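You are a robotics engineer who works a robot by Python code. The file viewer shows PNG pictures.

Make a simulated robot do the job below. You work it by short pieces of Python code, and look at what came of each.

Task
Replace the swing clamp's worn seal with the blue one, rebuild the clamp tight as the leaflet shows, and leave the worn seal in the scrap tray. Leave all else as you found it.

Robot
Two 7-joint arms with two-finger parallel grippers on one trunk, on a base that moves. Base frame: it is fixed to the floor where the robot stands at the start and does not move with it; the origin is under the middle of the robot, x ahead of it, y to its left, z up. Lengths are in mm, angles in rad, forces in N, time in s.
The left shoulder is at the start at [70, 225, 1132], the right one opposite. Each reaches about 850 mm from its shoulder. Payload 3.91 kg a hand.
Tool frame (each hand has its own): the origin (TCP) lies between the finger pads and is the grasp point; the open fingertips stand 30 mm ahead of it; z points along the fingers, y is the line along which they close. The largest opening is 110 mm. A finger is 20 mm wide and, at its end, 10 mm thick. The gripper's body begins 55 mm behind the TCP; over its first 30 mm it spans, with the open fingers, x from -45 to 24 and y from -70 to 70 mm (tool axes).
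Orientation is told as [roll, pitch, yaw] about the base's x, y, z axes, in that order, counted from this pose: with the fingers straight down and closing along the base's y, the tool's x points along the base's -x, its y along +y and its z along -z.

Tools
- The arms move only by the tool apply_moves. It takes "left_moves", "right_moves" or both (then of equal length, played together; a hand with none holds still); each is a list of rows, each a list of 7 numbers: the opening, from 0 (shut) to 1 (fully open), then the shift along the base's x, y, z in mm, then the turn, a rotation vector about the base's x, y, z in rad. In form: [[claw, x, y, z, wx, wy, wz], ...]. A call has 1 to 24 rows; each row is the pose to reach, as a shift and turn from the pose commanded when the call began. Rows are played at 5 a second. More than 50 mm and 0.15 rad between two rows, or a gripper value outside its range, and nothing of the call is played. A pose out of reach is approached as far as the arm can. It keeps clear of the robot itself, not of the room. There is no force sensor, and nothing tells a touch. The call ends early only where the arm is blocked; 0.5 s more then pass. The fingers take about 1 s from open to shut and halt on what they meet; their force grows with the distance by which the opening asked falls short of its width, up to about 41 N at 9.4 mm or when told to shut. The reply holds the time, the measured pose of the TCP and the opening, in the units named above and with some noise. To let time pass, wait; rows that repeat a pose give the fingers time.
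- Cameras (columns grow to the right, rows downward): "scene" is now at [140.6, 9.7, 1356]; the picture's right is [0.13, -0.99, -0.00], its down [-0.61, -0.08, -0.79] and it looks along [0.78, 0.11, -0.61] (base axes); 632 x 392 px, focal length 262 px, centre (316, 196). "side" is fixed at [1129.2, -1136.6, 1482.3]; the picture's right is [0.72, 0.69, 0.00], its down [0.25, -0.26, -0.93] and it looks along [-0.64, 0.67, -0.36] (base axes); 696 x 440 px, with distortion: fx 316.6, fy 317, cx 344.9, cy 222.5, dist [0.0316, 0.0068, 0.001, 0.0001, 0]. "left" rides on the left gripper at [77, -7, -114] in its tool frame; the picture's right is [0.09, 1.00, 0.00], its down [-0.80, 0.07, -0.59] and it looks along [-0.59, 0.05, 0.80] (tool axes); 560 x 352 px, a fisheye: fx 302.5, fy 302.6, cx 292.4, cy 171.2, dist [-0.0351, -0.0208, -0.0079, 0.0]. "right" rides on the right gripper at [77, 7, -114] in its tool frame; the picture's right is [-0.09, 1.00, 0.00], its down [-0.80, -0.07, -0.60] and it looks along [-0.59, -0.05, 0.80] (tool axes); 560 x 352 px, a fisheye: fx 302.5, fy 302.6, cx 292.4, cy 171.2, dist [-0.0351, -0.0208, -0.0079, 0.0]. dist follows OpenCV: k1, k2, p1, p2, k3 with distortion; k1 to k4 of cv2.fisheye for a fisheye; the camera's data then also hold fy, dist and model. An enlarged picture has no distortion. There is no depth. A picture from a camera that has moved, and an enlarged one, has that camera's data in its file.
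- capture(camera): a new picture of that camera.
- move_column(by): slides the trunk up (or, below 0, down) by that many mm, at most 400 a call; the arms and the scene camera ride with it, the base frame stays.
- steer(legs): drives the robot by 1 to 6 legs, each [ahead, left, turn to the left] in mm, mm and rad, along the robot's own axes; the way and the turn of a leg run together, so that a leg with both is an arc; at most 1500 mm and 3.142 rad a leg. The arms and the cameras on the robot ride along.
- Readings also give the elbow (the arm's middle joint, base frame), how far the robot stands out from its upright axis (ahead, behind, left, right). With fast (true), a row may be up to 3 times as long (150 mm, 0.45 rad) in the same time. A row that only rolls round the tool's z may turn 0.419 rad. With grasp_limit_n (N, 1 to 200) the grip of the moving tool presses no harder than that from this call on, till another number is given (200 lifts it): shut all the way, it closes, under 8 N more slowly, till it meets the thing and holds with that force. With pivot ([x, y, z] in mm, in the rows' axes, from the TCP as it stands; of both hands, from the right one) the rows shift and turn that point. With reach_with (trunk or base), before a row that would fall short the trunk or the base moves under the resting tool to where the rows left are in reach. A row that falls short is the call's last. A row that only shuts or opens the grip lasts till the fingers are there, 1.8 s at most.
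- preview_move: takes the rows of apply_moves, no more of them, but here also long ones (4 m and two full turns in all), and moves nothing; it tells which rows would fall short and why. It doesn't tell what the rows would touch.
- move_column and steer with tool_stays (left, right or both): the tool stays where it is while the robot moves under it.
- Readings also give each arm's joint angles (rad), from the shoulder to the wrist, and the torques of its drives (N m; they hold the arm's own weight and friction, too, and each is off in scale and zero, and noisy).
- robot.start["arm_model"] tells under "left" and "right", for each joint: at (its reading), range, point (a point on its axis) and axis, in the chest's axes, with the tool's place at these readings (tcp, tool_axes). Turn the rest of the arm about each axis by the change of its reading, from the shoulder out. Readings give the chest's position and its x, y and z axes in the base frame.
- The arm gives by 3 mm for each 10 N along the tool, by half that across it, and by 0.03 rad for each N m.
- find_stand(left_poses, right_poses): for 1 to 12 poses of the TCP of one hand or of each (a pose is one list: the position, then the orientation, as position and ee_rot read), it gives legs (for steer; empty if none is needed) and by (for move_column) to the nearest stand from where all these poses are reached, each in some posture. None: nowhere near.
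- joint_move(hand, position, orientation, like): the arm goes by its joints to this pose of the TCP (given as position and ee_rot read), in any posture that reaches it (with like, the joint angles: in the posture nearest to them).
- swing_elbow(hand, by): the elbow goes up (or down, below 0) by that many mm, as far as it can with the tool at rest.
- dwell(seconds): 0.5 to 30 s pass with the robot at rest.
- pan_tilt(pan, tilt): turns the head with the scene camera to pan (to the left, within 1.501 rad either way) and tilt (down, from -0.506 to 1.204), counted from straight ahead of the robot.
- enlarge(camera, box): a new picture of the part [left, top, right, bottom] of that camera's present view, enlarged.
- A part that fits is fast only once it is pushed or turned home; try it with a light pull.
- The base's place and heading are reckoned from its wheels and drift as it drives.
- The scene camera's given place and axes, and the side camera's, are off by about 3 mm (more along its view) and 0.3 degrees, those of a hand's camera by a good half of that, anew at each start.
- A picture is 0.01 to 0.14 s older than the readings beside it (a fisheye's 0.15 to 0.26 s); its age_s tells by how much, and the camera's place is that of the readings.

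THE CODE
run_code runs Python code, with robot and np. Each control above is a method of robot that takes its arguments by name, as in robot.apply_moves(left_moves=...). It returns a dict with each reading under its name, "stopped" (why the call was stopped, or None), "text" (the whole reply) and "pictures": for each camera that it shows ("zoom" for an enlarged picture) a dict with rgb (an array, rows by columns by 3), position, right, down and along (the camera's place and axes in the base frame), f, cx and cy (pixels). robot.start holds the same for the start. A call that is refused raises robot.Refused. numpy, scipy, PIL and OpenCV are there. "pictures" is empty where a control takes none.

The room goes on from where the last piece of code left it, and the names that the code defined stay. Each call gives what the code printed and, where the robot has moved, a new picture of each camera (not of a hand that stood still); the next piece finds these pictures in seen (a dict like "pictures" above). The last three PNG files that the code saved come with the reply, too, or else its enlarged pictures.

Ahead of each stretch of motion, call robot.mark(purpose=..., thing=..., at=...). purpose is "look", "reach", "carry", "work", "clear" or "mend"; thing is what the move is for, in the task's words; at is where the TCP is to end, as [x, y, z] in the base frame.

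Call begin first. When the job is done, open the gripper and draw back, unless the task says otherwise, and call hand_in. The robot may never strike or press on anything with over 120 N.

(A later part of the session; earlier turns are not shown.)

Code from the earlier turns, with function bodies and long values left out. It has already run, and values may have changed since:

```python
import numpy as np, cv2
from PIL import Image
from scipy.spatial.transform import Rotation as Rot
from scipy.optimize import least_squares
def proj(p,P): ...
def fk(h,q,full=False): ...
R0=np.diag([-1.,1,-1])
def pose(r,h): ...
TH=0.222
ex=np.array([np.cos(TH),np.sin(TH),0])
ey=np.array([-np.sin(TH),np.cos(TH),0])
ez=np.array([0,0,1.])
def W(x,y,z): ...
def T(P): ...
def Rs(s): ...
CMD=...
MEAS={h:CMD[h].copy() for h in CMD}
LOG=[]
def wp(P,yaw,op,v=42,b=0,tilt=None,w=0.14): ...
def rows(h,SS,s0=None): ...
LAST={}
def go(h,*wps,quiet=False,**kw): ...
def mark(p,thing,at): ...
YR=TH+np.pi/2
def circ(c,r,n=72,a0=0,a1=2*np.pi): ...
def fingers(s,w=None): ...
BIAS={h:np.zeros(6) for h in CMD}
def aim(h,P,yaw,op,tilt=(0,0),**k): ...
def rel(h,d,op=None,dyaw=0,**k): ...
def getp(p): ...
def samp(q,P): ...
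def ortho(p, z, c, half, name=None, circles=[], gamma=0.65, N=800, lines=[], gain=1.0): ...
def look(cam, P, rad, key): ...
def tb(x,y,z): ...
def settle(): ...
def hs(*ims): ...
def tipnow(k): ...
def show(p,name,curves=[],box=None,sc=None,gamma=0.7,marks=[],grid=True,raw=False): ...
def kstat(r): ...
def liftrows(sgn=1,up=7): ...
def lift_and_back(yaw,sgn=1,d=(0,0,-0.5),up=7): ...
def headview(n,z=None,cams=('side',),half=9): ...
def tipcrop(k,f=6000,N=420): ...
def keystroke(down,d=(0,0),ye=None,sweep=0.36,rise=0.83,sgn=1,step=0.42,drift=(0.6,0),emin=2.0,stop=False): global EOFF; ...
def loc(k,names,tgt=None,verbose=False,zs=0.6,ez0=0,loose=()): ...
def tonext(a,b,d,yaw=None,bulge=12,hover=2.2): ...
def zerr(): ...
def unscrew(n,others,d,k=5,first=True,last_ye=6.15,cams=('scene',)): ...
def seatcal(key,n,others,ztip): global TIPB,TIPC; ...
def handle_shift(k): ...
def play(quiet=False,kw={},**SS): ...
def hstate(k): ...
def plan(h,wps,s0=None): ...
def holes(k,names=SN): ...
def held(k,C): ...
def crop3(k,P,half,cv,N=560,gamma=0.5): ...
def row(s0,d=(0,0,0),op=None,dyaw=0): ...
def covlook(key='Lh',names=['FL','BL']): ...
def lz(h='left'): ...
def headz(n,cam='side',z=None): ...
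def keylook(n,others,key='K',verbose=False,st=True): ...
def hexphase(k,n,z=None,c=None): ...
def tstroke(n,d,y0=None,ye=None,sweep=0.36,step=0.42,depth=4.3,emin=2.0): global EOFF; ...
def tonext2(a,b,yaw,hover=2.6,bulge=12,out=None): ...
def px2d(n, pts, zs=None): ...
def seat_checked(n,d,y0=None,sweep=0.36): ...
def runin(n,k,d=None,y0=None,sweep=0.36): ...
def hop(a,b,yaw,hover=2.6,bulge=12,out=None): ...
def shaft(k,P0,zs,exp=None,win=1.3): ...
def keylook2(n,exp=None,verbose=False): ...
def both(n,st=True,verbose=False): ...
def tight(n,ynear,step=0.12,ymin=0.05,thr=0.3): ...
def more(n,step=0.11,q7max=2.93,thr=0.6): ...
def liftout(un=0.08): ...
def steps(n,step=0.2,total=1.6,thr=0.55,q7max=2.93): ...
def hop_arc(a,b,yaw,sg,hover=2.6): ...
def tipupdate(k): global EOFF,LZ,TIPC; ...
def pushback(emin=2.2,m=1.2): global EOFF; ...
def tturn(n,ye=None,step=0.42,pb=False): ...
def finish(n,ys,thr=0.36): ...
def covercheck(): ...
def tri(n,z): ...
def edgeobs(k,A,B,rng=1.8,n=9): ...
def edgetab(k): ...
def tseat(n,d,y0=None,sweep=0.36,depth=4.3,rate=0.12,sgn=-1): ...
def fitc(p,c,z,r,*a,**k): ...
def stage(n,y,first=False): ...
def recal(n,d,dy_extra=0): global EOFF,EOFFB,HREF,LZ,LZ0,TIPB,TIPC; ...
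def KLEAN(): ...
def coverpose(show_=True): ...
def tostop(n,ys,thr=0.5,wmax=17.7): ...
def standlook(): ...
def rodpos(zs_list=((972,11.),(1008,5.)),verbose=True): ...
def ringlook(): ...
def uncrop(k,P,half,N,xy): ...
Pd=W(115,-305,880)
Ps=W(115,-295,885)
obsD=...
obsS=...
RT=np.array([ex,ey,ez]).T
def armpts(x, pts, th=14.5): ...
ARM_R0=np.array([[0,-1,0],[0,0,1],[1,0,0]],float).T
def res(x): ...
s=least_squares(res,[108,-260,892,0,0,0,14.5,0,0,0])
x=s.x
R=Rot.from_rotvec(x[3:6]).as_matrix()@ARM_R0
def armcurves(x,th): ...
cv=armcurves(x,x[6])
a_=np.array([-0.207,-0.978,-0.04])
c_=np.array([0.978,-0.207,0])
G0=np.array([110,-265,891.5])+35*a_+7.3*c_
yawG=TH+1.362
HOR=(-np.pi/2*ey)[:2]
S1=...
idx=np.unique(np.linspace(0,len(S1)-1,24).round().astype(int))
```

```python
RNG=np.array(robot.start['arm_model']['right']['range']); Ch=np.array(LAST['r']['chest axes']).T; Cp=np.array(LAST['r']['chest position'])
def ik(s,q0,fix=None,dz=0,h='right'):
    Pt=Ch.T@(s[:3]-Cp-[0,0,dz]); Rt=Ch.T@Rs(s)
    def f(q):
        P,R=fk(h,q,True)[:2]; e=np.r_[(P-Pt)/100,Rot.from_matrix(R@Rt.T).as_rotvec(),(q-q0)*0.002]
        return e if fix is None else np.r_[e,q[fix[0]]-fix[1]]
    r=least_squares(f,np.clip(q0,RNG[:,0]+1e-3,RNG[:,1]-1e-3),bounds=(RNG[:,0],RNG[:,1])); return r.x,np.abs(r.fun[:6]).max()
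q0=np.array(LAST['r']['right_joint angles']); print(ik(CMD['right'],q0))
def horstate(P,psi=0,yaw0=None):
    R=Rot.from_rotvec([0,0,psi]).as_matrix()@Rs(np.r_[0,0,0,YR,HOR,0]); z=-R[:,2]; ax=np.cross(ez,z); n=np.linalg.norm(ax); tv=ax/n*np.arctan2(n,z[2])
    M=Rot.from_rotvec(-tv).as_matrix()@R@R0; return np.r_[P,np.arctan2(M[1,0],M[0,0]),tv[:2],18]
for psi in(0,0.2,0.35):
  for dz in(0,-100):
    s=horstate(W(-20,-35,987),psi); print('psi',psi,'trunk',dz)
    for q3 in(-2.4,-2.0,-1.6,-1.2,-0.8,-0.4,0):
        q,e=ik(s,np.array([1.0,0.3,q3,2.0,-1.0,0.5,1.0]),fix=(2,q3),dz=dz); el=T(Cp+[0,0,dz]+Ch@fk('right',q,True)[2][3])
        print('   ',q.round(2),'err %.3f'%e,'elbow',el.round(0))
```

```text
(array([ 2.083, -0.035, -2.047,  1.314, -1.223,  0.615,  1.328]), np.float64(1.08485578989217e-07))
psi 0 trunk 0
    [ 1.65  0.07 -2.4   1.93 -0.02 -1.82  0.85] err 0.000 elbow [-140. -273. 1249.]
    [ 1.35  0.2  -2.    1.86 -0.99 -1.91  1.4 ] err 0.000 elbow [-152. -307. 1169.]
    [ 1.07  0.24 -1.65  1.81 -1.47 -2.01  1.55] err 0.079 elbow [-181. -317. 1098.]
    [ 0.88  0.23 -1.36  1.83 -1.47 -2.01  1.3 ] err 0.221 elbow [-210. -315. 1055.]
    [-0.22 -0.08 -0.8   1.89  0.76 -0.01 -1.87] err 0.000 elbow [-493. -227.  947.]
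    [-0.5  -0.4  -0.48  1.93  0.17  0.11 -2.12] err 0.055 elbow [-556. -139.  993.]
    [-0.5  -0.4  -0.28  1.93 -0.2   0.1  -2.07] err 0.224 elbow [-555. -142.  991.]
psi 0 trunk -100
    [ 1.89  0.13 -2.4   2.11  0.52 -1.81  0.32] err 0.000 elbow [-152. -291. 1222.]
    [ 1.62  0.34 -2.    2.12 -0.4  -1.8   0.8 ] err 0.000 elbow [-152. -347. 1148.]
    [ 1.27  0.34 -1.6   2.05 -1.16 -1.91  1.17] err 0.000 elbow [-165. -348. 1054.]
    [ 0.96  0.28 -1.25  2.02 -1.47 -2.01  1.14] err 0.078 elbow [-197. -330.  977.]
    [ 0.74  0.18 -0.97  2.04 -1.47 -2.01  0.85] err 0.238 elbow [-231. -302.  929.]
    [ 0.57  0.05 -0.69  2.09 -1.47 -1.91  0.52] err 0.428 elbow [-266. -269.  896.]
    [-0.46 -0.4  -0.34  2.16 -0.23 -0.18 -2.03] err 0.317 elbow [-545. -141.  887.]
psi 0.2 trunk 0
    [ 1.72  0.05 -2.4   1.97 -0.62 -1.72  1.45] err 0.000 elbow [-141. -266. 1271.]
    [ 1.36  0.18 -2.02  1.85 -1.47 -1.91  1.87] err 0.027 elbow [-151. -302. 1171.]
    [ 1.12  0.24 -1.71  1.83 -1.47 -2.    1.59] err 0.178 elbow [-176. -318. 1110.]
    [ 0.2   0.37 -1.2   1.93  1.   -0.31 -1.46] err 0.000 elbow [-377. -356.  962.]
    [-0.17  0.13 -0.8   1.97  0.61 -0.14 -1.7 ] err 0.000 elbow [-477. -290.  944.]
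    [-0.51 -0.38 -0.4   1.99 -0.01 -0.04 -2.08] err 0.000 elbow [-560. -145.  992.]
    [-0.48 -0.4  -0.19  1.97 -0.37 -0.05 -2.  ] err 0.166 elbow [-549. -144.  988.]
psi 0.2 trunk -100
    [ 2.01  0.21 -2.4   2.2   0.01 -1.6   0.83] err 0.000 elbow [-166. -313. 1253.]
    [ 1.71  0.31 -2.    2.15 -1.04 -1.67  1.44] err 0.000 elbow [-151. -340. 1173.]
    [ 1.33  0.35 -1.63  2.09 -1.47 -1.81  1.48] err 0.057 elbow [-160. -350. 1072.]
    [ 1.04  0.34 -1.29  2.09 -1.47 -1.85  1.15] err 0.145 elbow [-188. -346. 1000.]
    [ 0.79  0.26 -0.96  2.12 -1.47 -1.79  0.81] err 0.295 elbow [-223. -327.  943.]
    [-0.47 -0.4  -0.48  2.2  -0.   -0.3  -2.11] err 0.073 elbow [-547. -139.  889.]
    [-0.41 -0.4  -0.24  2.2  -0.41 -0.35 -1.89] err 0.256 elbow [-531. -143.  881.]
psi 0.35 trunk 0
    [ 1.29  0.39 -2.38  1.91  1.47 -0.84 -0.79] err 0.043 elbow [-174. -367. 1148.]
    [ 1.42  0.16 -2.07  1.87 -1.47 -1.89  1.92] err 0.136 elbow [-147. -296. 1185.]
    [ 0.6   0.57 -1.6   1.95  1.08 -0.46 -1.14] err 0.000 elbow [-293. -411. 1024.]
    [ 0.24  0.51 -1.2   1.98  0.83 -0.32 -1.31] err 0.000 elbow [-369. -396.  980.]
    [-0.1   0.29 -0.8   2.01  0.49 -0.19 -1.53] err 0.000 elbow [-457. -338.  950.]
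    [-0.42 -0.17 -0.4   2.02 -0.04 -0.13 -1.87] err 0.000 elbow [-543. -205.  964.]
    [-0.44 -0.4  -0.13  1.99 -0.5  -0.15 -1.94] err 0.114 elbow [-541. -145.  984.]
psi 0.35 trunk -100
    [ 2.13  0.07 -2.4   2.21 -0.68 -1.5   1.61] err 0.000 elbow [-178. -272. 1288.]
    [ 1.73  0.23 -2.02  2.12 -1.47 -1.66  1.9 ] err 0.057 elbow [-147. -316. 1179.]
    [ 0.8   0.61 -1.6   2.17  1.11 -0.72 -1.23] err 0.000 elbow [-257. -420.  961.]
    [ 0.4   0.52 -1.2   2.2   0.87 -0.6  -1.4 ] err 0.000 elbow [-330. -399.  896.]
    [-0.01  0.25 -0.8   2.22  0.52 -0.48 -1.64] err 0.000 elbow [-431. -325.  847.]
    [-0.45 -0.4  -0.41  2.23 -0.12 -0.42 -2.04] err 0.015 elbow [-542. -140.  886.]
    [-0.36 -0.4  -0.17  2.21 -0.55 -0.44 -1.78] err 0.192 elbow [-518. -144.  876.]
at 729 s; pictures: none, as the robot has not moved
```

```python
for z in(1075,987):
  for q3 in(-1.6,-1.3,-1.0,-0.7):
    q,e=ik(horstate(W(-20,-35,z)),np.array([0.2,0.3,q3,1.9,0.9,-0.3,-1.6]),fix=(2,q3)); pts=fk('right',q,True)[2]
    print(z,q.round(2),'err %.3f'%e,'elbow',T(Cp+Ch@pts[3]).round(0),'wrist',T(Cp+Ch@pts[5]).round(0))
qa,e=ik(np.r_[W(100,-290,1075),yawG,0,0,18],np.array([1.9,0.3,-2.1,1.1,-1.2,0.5,0.8])); print(qa.round(2),e)
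qb,e=ik(horstate(W(-20,-50,1075)),np.array([0.1,0.2,-1.0,1.9,0.9,-0.2,-1.7]),fix=(2,-1.0)); print(qb.round(2),e); QH=qb
for f in np.linspace(0,1,11):
    q=qa+(qb-qa)*f; P,R,pts,_=fk('right',q,True); R=Ch@R; P=Cp+Ch@P
    print(round(f,1),'tcp',T(P).round(0),'z',(RT.T@R[:,2]).round(2),'cam',T(P+R@[77,7,-114]).round(0),'elbow',T(Cp+Ch@pts[3]).round(0),'wrist',T(Cp+Ch@pts[5]).round(0))
```

```text
1075 [ 0.64  0.35 -1.54  2.02  1.47 -0.63 -1.61] err 0.116 elbow [-269. -348. 1009.] wrist [-207.  -58. 1068.]
1075 [ 0.38  0.17 -1.3   1.99  1.42 -0.48 -1.83] err 0.000 elbow [-324. -297.  966.] wrist [-210.  -35. 1075.]
1075 [ 0.03 -0.   -1.    2.04  1.06 -0.27 -1.98] err 0.000 elbow [-422. -248.  941.] wrist [-210.  -35. 1075.]
1075 [-0.42 -0.4  -0.7   2.09  0.48 -0.07 -2.26] err 0.002 elbow [-538. -136.  987.] wrist [-210.  -35. 1075.]
987 [ 0.52  0.3  -1.57  1.79  1.47 -0.51 -1.45] err 0.050 elbow [-296. -335.  987.] wrist [-209.  -45.  986.]
987 [ 0.27  0.21 -1.3   1.8   1.31 -0.33 -1.58] err 0.000 elbow [-358. -310.  956.] wrist [-210.  -35.  987.]
987 [-0.02  0.08 -1.    1.85  1.01 -0.13 -1.73] err 0.000 elbow [-437. -272.  940.] wrist [-210.  -35.  987.]
987 [-0.32 -0.19 -0.7   1.9   0.6   0.05 -1.96] err 0.000 elbow [-519. -197.  959.] wrist [-210.  -35.  987.]
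[ 2.03  0.41 -2.19  1.05 -1.41  0.57  0.76] 1.3107228221340775e-06
[ 0.04  0.06 -1.    2.08  1.07 -0.3  -1.95] 2.0533846797938377e-06
0.0 tcp [ 100. -290. 1075.] z [-0. -0. -1.] cam [  77. -364. 1189.] elbow [-183. -369. 1355.] wrist [ 100. -290. 1265.]
0.1 tcp [  95. -186.  982.] z [ 0.01  0.15 -0.99] cam [ 113. -278. 1083.] elbow [-162. -358. 1305.] wrist [  94. -215. 1169.]
0.2 tcp [ 57. -68. 915.] z [-0.02  0.38 -0.93] cam [ 109. -165.  998.] elbow [-152. -347. 1251.] wrist [  60. -140. 1091.]
0.3 tcp [ -3.  49. 891.] z [-0.06  0.63 -0.78] cam [ 71. -49. 953.] elbow [-152. -336. 1195.] wrist [   8.  -70. 1039.]
0.4 tcp [-65. 147. 914.] z [-0.07  0.84 -0.53] cam [ 18.  46. 956.] elbow [-164. -326. 1141.] wrist [ -52.  -13. 1015.]
0.5 tcp [-109.  213.  974.] z [-0.01  0.98 -0.22] cam [-30. 101. 993.] elbow [-186. -315. 1089.] wrist [-107.   28. 1015.]
0.6 tcp [-120.  235. 1050.] z [0.16 0.98 0.09] cam [ -61.  111. 1044.] elbow [-219. -305. 1042.] wrist [-150.   49. 1033.]
0.7 tcp [ -99.  212. 1114.] z [0.41 0.86 0.31] cam [ -76.   79. 1084.] elbow [-260. -295. 1003.] wrist [-177.   49. 1056.]
0.8 tcp [ -60.  147. 1145.] z [0.69 0.62 0.37] cam [ -86.   20. 1101.] elbow [-308. -285.  972.] wrist [-191.   29. 1074.]
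0.9 tcp [ -25.   55. 1130.] z [0.91 0.32 0.26] cam [-102.  -53. 1093.] elbow [-361. -276.  951.] wrist [-199.   -5. 1081.]
1.0 tcp [ -20.  -50. 1075.] z [1. 0. 0.] cam [-134. -127. 1068.] elbow [-418. -266.  941.] wrist [-210.  -50. 1075.]
at 729 s; pictures: none, as the robot has not moved
```

```python
def pv(states,h='right'):
    t=robot.preview_move(**{h+'_moves':rows(h,np.array(states))})['text']; return t[:330]
def st_(P,f,yaw=YR): return np.r_[W(*P),yaw,HOR*f,18]
base=[st_((100,-290,1010),0,yawG),st_((110,-300,911),0,yawG),st_((110,-300,1010),0,yawG)]
for name,P1 in (('far right',(110,-260,1060)),('far mid',(110,-120,1070)),('high',(60,-150,1150)),('far low',(130,-150,1000))):
    S=base+[st_(P1,f) for f in np.linspace(0.1,1,17)]+[st_((-20,-60,1075),1),st_((-20,-35,1040),1),st_((-20,-35,987),1)]
    print(name,pv(S))
for f in(0,0.3,0.5,0.7):
    for q3 in(-2.2,-1.8,-1.4,-1.1):
        q,e=ik(st_((60,-180,1060),f),np.array([2.0+(q3+2.2)*-1.7,0.3,q3,1.5,-1.0+2*f,0.5,0.8-2*f]),fix=(2,q3)); pts=fk('right',q,True)[2]
        print(f,q.round(2),'err %.3f'%e,'elbow',T(Cp+Ch@pts[3]).round(0))
```

```text
far right every row is in reach
far mid every row is in reach
high every row is in reach
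far low right hand would fall short: row 21, 22, 23 (row 21: joint 3, 5 at its end (1 is at the shoulder); short by 134.0 mm and 0.0 rad; another posture of the arm reaches the last pose; with reach_with the robot looks for a place from which the rows are in reach)
0 [ 2.1   0.31 -2.2   1.34 -1.24  0.59  0.97] err 0.000 elbow [-183. -340. 1377.]
0 [ 1.9   0.44 -1.83  1.32 -1.47  0.31  0.87] err 0.041 elbow [-174. -374. 1326.]
0 [ 1.7   0.61 -1.53  1.46 -1.47  0.09  0.87] err 0.172 elbow [-186. -421. 1276.]
0 [ 1.51  0.7  -1.27  1.55 -1.47 -0.05  0.83] err 0.269 elbow [-199. -444. 1232.]
0.3 [ 2.2   0.52 -2.2   1.81 -1.    0.01  1.24] err 0.000 elbow [-217. -400. 1389.]
0.3 [ 1.9   0.64 -1.8   1.76 -1.28 -0.17  1.11] err 0.000 elbow [-200. -428. 1318.]
0.3 [ 1.6   0.68 -1.41  1.74 -1.47 -0.35  1.01] err 0.023 elbow [-195. -437. 1252.]
0.3 [ 1.37  0.73 -1.15  1.79 -1.47 -0.47  0.89] err 0.102 elbow [-208. -452. 1203.]
0.5 [ 2.16  0.61 -2.2   2.   -0.93 -0.44  1.3 ] err 0.000 elbow [-222. -423. 1373.]
0.5 [ 1.83  0.74 -1.8   1.98 -1.15 -0.58  1.15] err 0.000 elbow [-214. -453. 1297.]
0.5 [ 1.5   0.76 -1.4   1.95 -1.33 -0.72  1.04] err 0.000 elbow [-211. -458. 1228.]
0.5 [ 1.25  0.72 -1.1   1.93 -1.47 -0.83  0.96] err 0.001 elbow [-213. -449. 1176.]
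0.7 [ 2.03  0.69 -2.2   2.11 -0.77 -0.92  1.19] err 0.000 elbow [-219. -443. 1338.]
0.7 [ 1.67  0.86 -1.8   2.11 -0.81 -1.02  0.89] err 0.000 elbow [-231. -480. 1257.]
0.7 [ 1.28  0.92 -1.4   2.11 -0.76 -1.1   0.6 ] err 0.000 elbow [-250. -491. 1189.]
0.7 [ 0.98  0.9  -1.1   2.12 -0.66 -1.16  0.33] err 0.000 elbow [-269. -489. 1137.]
at 729 s; pictures: scene, side
```

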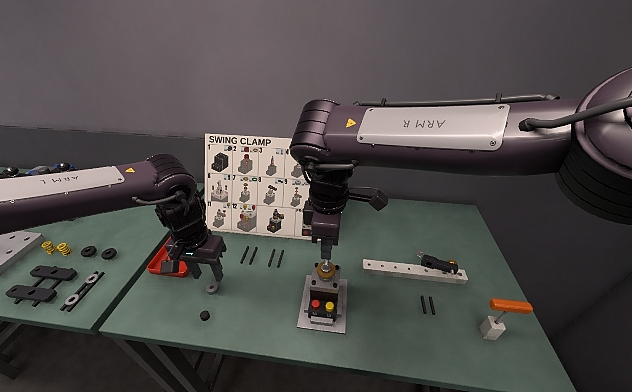

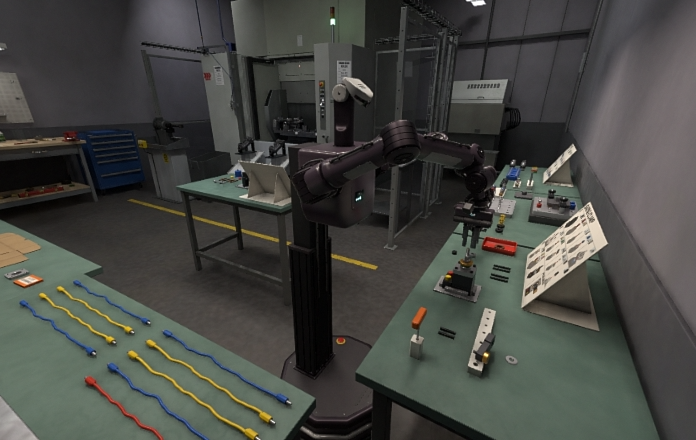

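```python
mark('mend','clamp arm',W(G0[0],G0[1],911))
BIAS['right'][:3]=tb(-2.0,2.0,0.6); BIAS['right'][3:6]=[-0.004,0.003,0.004]
tiltG=(Rot.from_rotvec(0.04*(c_[0]*ex+c_[1]*ey)).as_rotvec())[:2]
s=np.r_[0,0,0,yawG,tiltG,0]; print('tool x',(RT.T@Rs(s)[:,0]).round(3),'want',a_)
if (RT.T@Rs(s)[:,0])[2]>0: tiltG=-tiltG
r=go('right',rel('right',(10,-40,6),op=44,v=30,b=20),aim('right',W(G0[0],G0[1]+15,1020),yawG,44,tilt=tiltG,v=42,b=45),aim('right',W(G0[0],G0[1],948),yawG,44,tilt=tiltG,v=26)); settle()
look('right',W(110,-298,895),65,'Ra'); s=hstate('Ra'); print('hand',T(s[:3]),s[3]-TH,s[4:6])
ortho('Ra',901.5,(110,-298),60,'a.png',lines=fingers(s),N=960,gamma=0.45)
Image.fromarray(show('Ra',None,[],sc=1.5,grid=False,gamma=0.45)).save('b.png')
```

```text
tool x [-0.207 -0.977 -0.04 ] want [-0.207 -0.978 -0.04 ]
right t 731.9 T [ 112.71 -301.51  948.  ] yawT 1.362 tilt [ 0.042 -0.002] w 44.3 | err [0.82 1.23 0.6 ] [-0.004  0.005  0.001] q [ 1.82  0.45 -2.23  1.06 -1.14  0.48  0.85]
hand [ 113.16 -301.11  947.49] 1.3602672852790834 [ 0.039 -0.003]
at 732 s; pictures: scene, right, side, a.png, b.png
```

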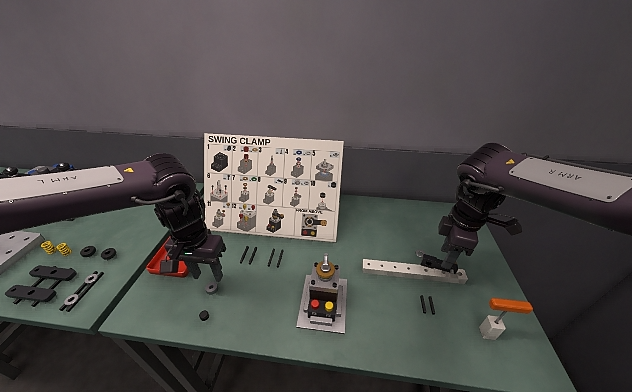

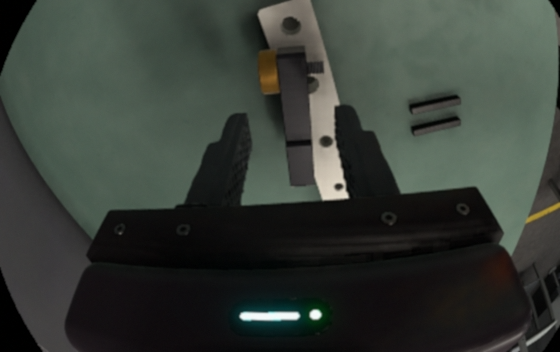

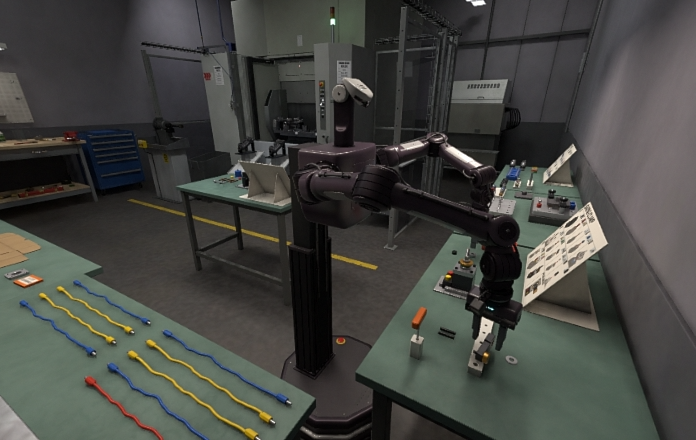

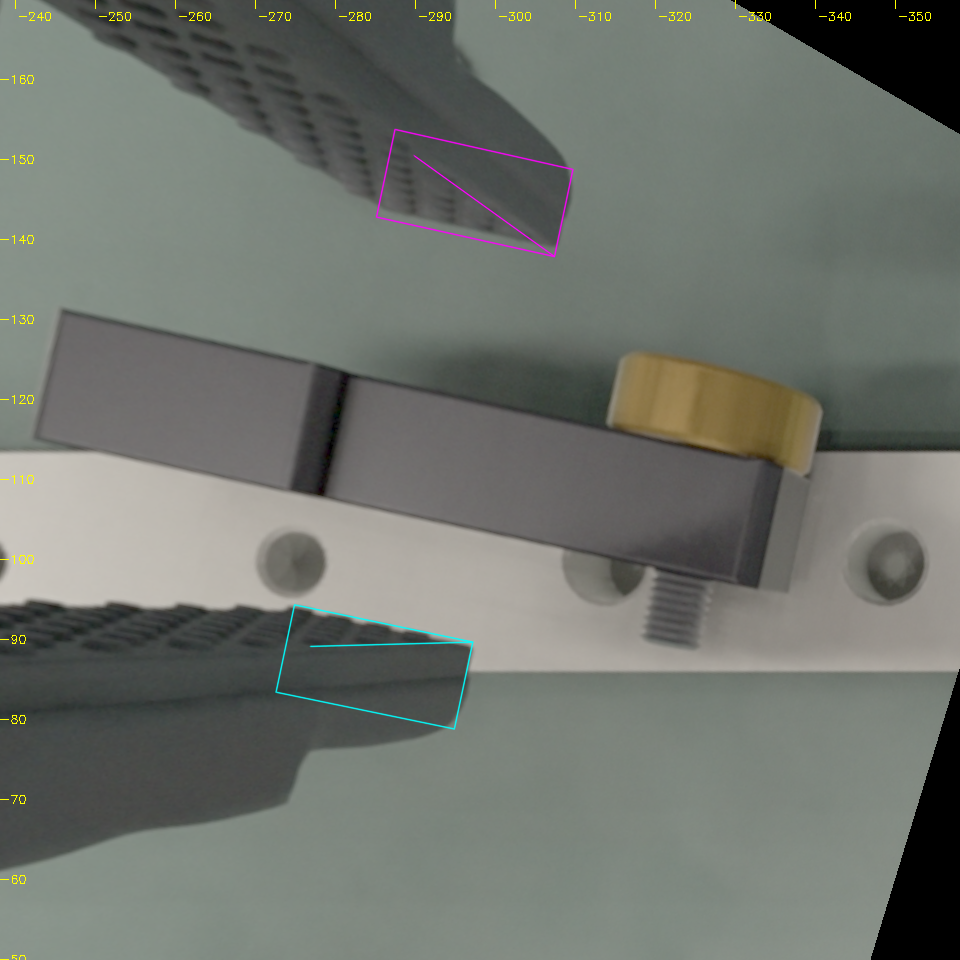

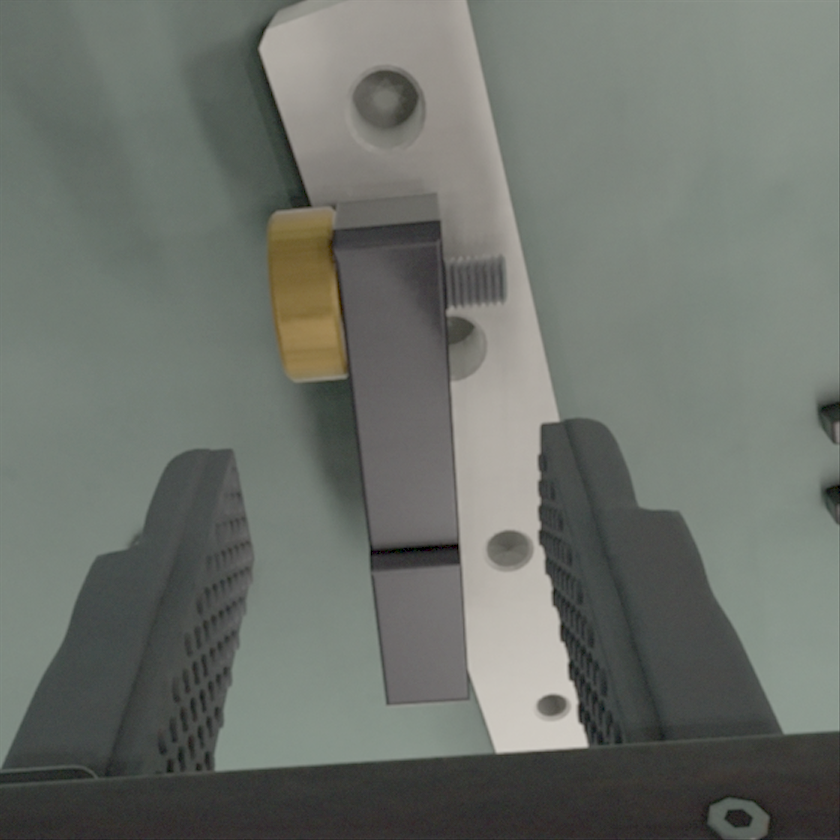

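```python
r=go('right',rel('right',(-1.2,3.6,-16),v=18,b=8),rel('right',(-1.2,3.6,-36.5),v=12)); settle()
look('right',W(110,-298,895),58,'Ra'); s=hstate('Ra'); print('hand',T(s[:3]),s[3]-TH,s[4:6])
def toolortho(key,zt,c,half,name=None,N=900,gamma=0.45,lines=[]):
    # picture laid flat on the plane z=zt of the tool frame; right is tool x, up is -tool y
    s=hstate(key); R=Rs(s); q=getp(key); g=(np.arange(N)+0.5)/N*2*half-half; X,Y=np.meshgrid(c[0]+g,c[1]+g)
    P=s[:3]+X[...,None]*R[:,0]+Y[...,None]*R[:,1]+zt*R[:,2]; o=np.ascontiguousarray((255*np.clip(samp(q,P)/255.,0,1)**gamma).astype(np.uint8)); k=N/(2*half)
    for v in np.arange(np.ceil((c[0]-half)/10)*10,c[0]+half,10): u=int((v-c[0]+half)*k); cv2.line(o,(u,0),(u,10),(255,255,0)); cv2.putText(o,'%g'%v,(u+2,22),0,0.4,(255,255,0))
    for v in np.arange(np.ceil((c[1]-half)/10)*10,c[1]+half,10): u=int((v-c[1]+half)*k); cv2.line(o,(0,u),(10,u),(255,255,0)); cv2.putText(o,'%g'%v,(12,u+4),0,0.4,(255,255,0))
    for l in lines: cv2.polylines(o,[np.round((np.array(l,float)-c+half)*k*16).astype(np.int32)],False,(0,255,255),1,cv2.LINE_AA,4)
    if name: Image.fromarray(o).save(name)
    return o
toolortho('Ra',9.5,np.array([-5,0]),55,'a.png',lines=[[(-10,-22),(10,-22),(10,22),(-10,22),(-10,-22)],[(-55,0),(50,0)]])
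look('side',W(110,-298,890),55,'Da'); look('scene',W(110,-298,890),60,'Sa'); cv=fingers(s)
Image.fromarray(hs(crop3('Da',W(110,-298,890),55,cv,N=700),crop3('Sa',W(110,-298,890),60,cv,N=700))).save('b.png')
```

```text
right t 733.3 T [ 108.99 -298.08  910.3 ] yawT 1.360 tilt [ 0.04 -0.  ] w 44.3 | err [-1.71  1.06 -0.6 ] [-0.006  0.003  0.003] q [ 1.69  0.46 -2.15  1.01 -1.13  0.39  0.82]
hand [ 108.15 -298.64  910.34] 1.3611770310317695 [ 0.039 -0.002]
at 734 s; pictures: scene, right, side, a.png, b.png
```

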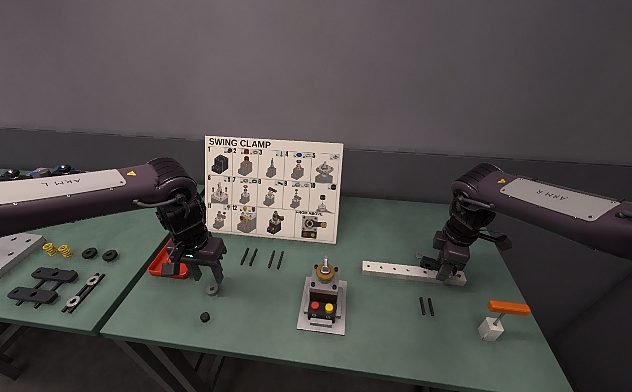

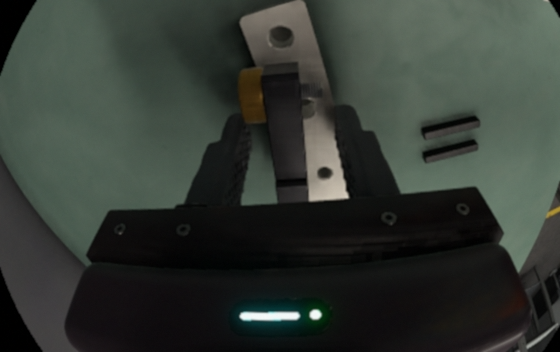

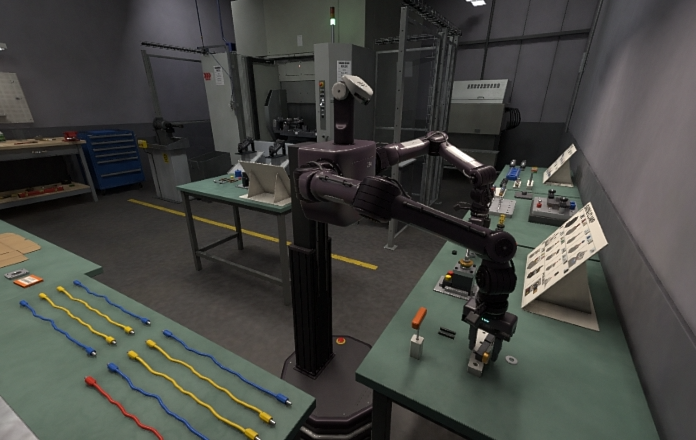

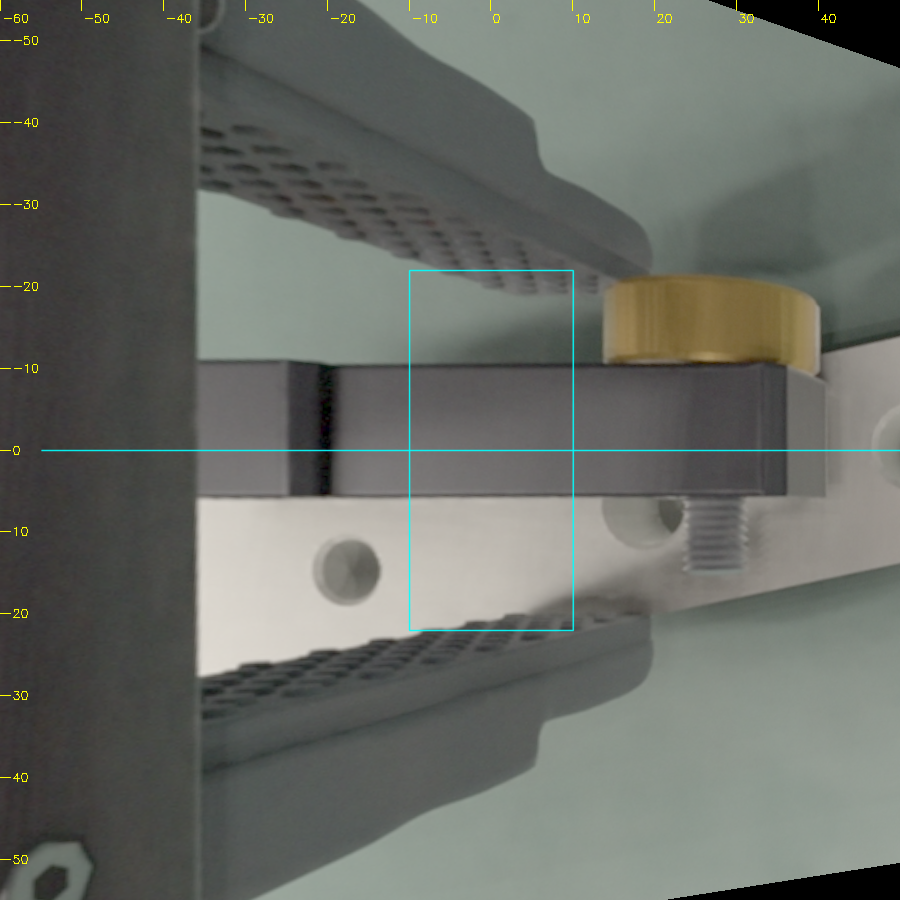

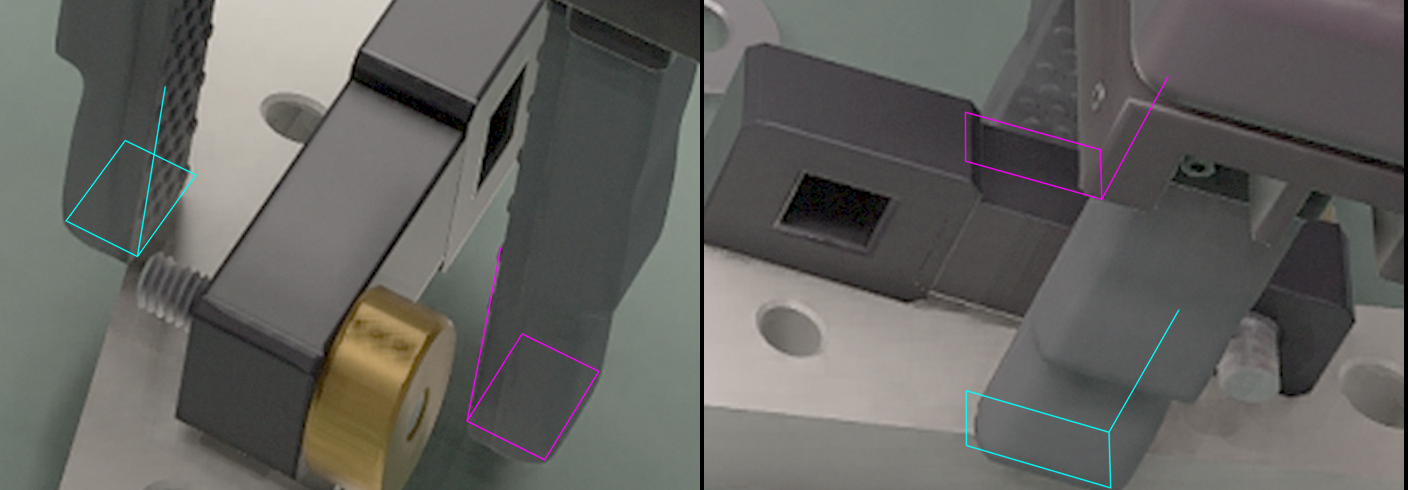

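```python
dv=-2.4*a_+2.4*c_
s1=row(CMD['right'],(dv[0],dv[1],0)); s2=s1.copy(); s2[6]=0
r=play(right=np.array([s1,s2]),kw=dict(grasp_limit_n=200))
if 14<MEAS['right'][6]<17:
    mark('carry','clamp arm',W(-20,-35,987))
    r=go('right',rel('right',(0,0,6),v=4),rel('right',(0,0,40),v=14)); settle()
look('right',CMD['right'][:3]-[0,0,15],58,'Ra'); s=hstate('Ra'); print('hand',T(s[:3]),s[3]-TH,s[4:6])
toolortho('Ra',9.5,np.array([-5,0]),55,'a.png',lines=[[(-10,-8),(10,-8),(10,8),(-10,8),(-10,-8)]])
P=s[:3]-[0,0,20]; look('side',P,60,'Da'); look('scene',P,65,'Sa'); cv=fingers(s)
Image.fromarray(hs(crop3('Da',P,55,cv,N=700),crop3('Sa',P,62,cv,N=700))).save('b.png')
```

```text
right t 735.0 T [ 110.33 -295.83  911.5 ] yawT 1.360 tilt [ 0.04 -0.  ] w 16.0 | err [-3.21  1.46  0.6 ] [-0.006  0.003  0.003] q [ 1.69  0.44 -2.15  1.   -1.14  0.4   0.82]
right t 736.6 T [ 112.66 -296.37  950.6 ] yawT 1.360 tilt [ 0.039 -0.001] w 15.3 | err [-0.87  0.93 -0.3 ] [-0.006  0.002  0.002] q [ 1.77  0.46 -2.13  1.03 -1.21  0.42  0.8 ]
hand [ 113.47 -295.49  953.1 ] 1.3611452417457386 [0.039 0.   ]
at 737 s; pictures: scene, right, side, a.png, b.png
```

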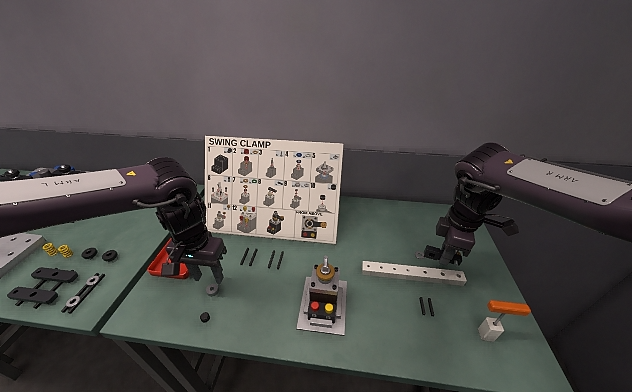

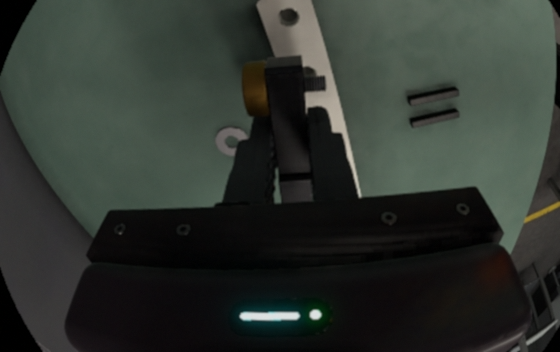

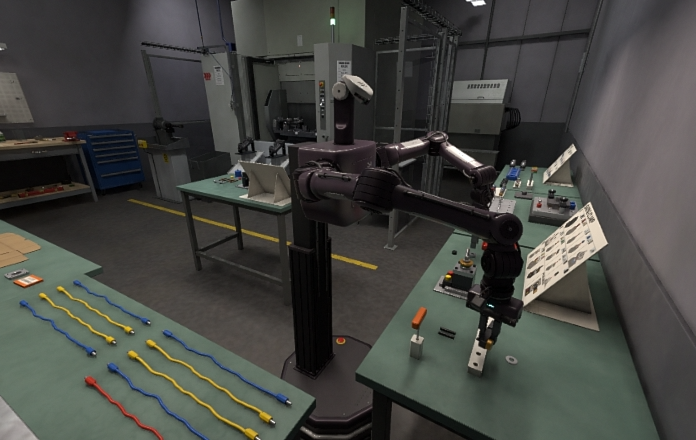

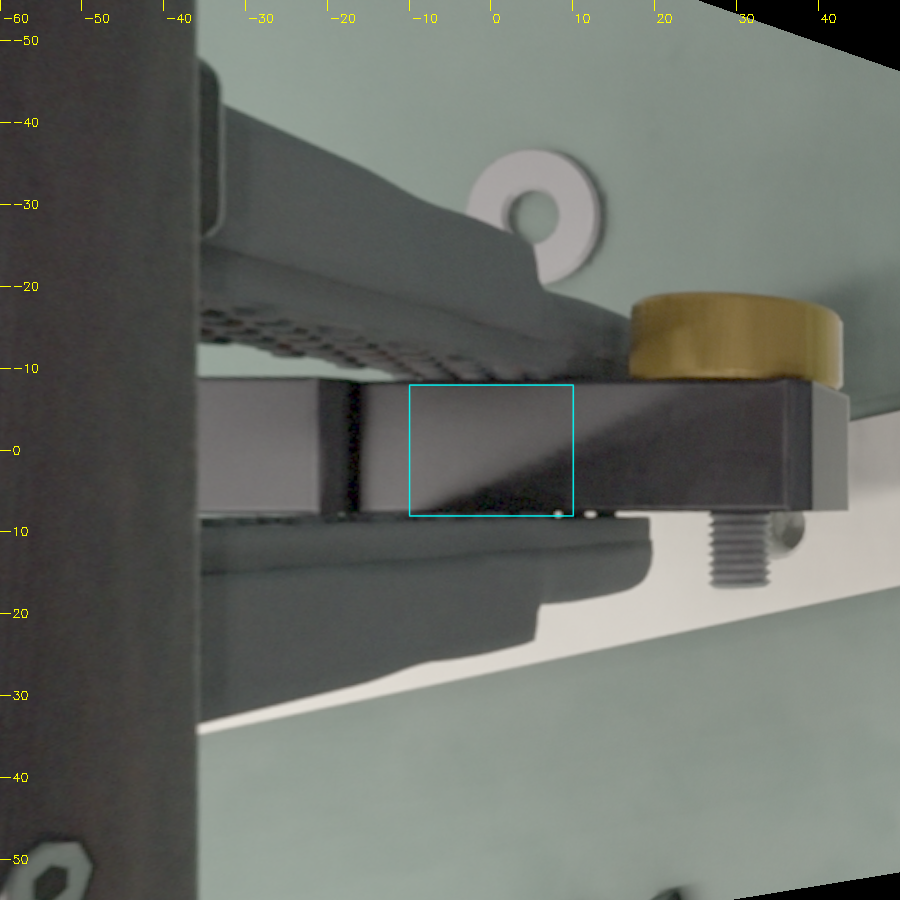

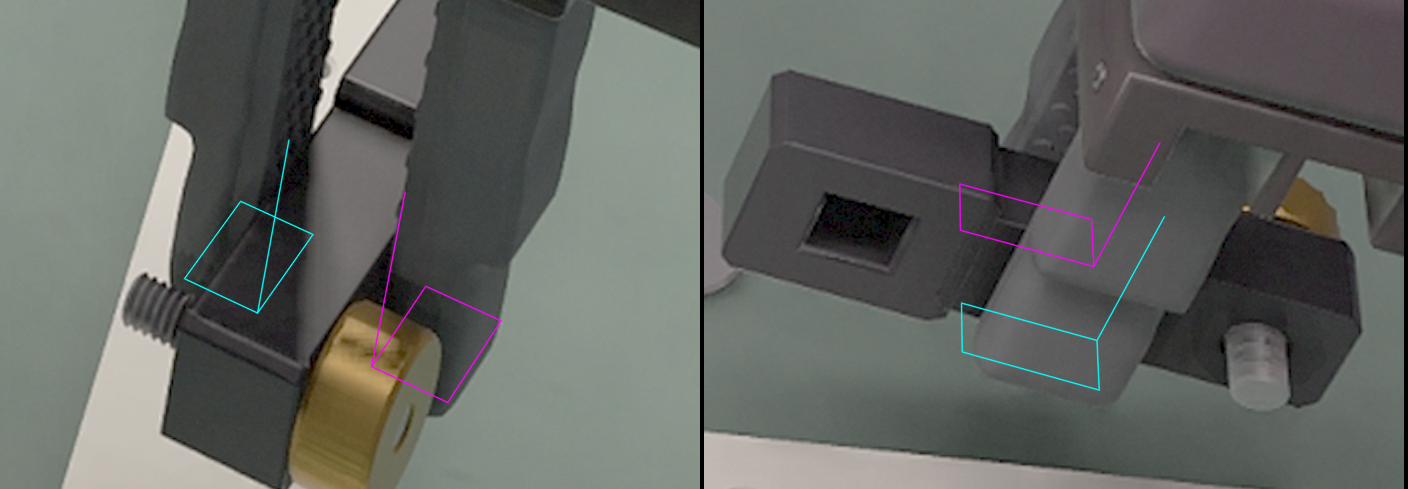

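```python
def state(r,h,yaw_near):
    P,R=pose(r,h); z=-R[:,2]; ax=np.cross(ez,z); n=np.linalg.norm(ax); tv=ax/n*np.arctan2(n,z[2]) if n>1e-9 else np.zeros(3)
    M=Rot.from_rotvec(-tv).as_matrix()@R@R0; y=np.arctan2(M[1,0],M[0,0]); y+=2*np.pi*np.round((yaw_near-y)/(2*np.pi))
    return np.r_[P,y,tv[:2],r[h+'_gripper_width']]
wps=[wp(W(112,-285,1040),YR-0.1,None,tilt=HOR*0.08,v=30,b=25,w=0.12),wp(W(108,-255,1082),YR,None,tilt=HOR*0.55,v=30,b=10,w=0.12),wp(W(95,-235,1082),YR,None,tilt=HOR,v=30,b=10,w=0.12),wp(W(-18,-60,1075),YR,None,tilt=HOR,v=34,b=22),wp(W(-21,-33.7,1044),YR,None,tilt=HOR,v=14)]
S=plan('right',wps); idx=np.unique(np.linspace(0,len(S)-1,24).round().astype(int)); t=pv(S[idx]); print(len(S),t)
if 'every row' in t:
    k=int(np.argmax(np.linalg.norm(S[:,4:6],axis=1)>1.55))+1
    r=play(right=S); settle(); print(MEAS['right'][6],r['right_joint angles'],T(r['right_elbow']))
    look('side',W(0,-20,1030),60,'Dh'); look('scene',W(0,-20,1030),65,'Sh'); look('right',W(0,-20,1020),70,'Rh')
    Image.fromarray(hs(crop3('Dh',W(0,-20,1030),60,[],N=700),crop3('Sh',W(0,-20,1030),62,[],N=700))).save('b.png'); Image.fromarray(show('Rh',None,[],sc=1.4,grid=False,gamma=0.5)).save('a.png')
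```

```text
24 every row is in reach
right t 742.7 T [ -26.06  -32.07 1045.6 ] yawT 1.576 tilt [ 0.364 -1.524] w 15.3 | err [-5.06  1.63  1.6 ] [0.005 0.012 0.007] q [ 0.29  0.18 -1.3   1.94  1.36 -0.39 -1.75]
15.3 [0.293, 0.183, -1.297, 1.944, 1.358, -0.391, -1.752] [-350.96 -303.69  961.4 ]
at 743 s; pictures: scene, right, side, b.png, a.png
```

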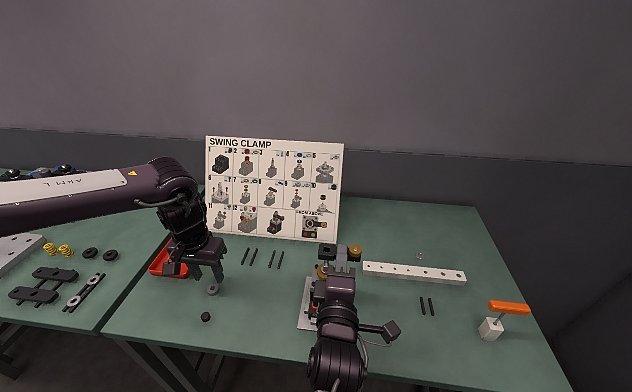

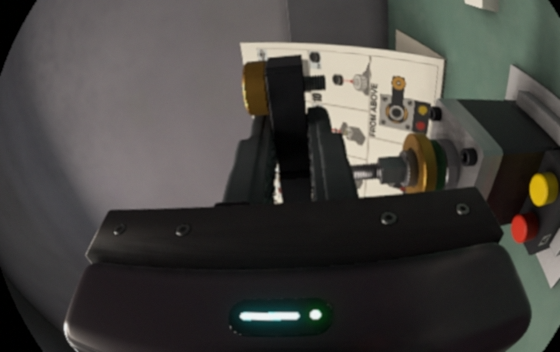

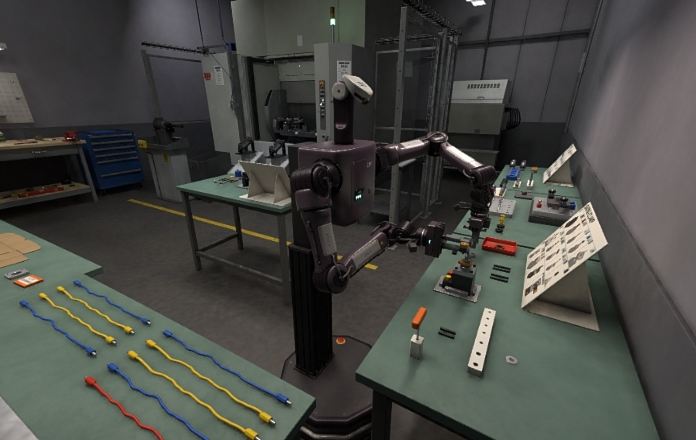

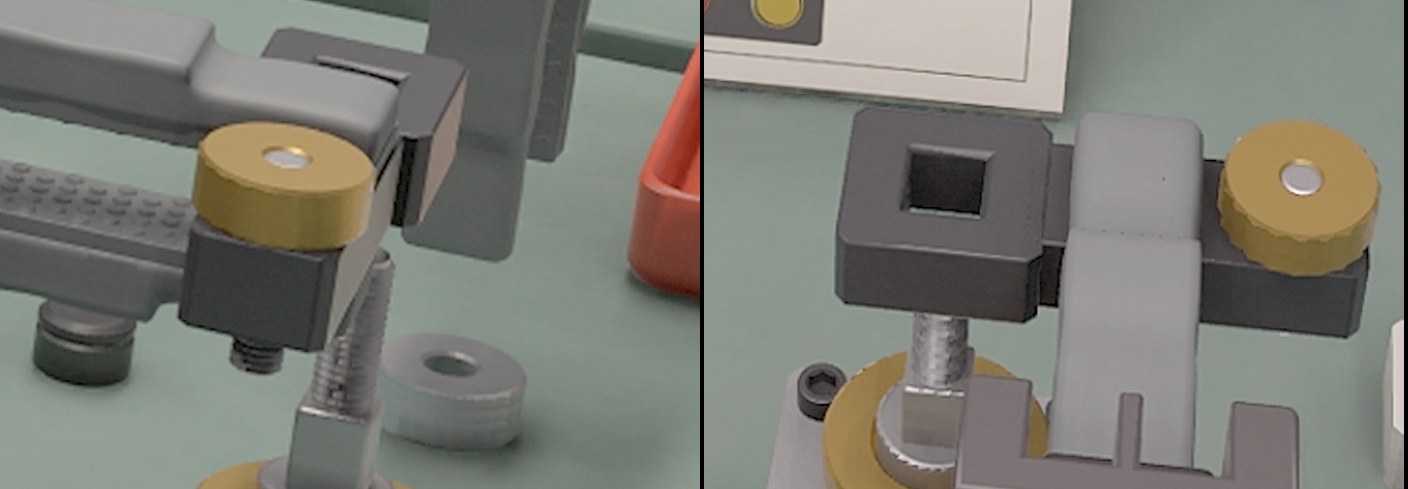

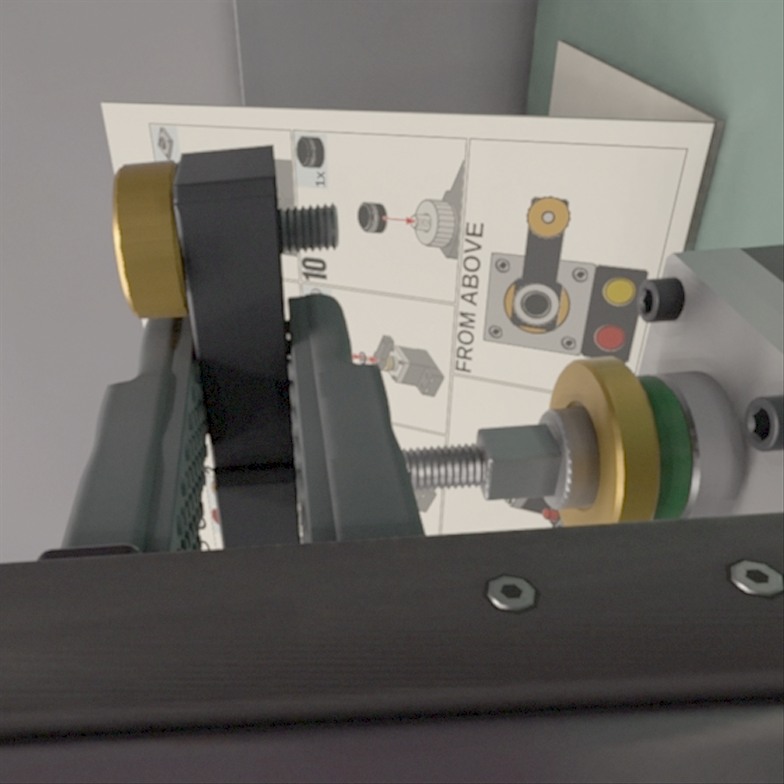

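```python
def armshape(c,yaw,zt,th=16):
    hub=[(-17,-13),(-15,-15),(15,-15),(17,-13),(17,-11),(70,-11),(72,-9),(72,9),(70,11),(17,11),(17,13),(15,15),(-15,15),(-17,13),(-17,-13)]
    ca,sa=np.cos(yaw),np.sin(yaw); f=lambda a,b,z:W(c[0]+a*sa+b*ca,c[1]-a*ca+b*sa,z)
    sq=lambda h,z:np.array([f(a*h,b*h,z) for a,b in[(-1,-1),(1,-1),(1,1),(-1,1),(-1,-1)]])
    return [np.array([f(a,b,zt) for a,b in hub]),sq(7.3,zt),np.array([f(a,b,zt-th) for a,b in hub]),circ(f(60,0,zt+10),12.7)]
zt=1053.5; cv=armshape((-5.5,0.8),0,zt)
a=ortho('Sh',zt,(-5,-27),50,None,lines=cv,N=750,gamma=0.5); b=crop3('Dh',W(0,-20,1040),45,cv,N=900)
Image.fromarray(a).save('a.png'); Image.fromarray(b).save('b.png')
for z in(1062,1063.5,1065):
    print(z,[fitc(k,(-5.5,-59),z,3.7,dr=1.6).round(2) for k in('Sh','Dh')],[fitc(k,(-5.5,-59),z,12.7,dr=2.0,zfar=z).round(2) for k in('Sh','Dh')])
```

```text
1062 [array([ -7.8 , -59.71,   3.27,   0.61]), array([ -5.57, -56.83,   3.63,   0.52])] [array([ -7.47, -59.81,  12.19,   0.79]), array([ -3.51, -60.33,  12.48,   0.28])]
1063.5 [array([ -5.45, -58.78,   1.86,   0.55]), array([ -6.38, -59.6 ,   4.96,   0.36])] [array([ -8.72, -59.7 ,  12.18,   0.84]), array([ -5.06, -60.88,  12.07,   0.28])]
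1065 [array([ -4.57, -59.56,   3.05,   0.49]), array([ -4.85, -59.25,   2.63,   0.35])] [array([ -7.76, -58.98,  13.28,   0.35]), array([ -4.98, -58.65,  10.77,   0.39])]
at 743 s; pictures: a.png, b.png
```

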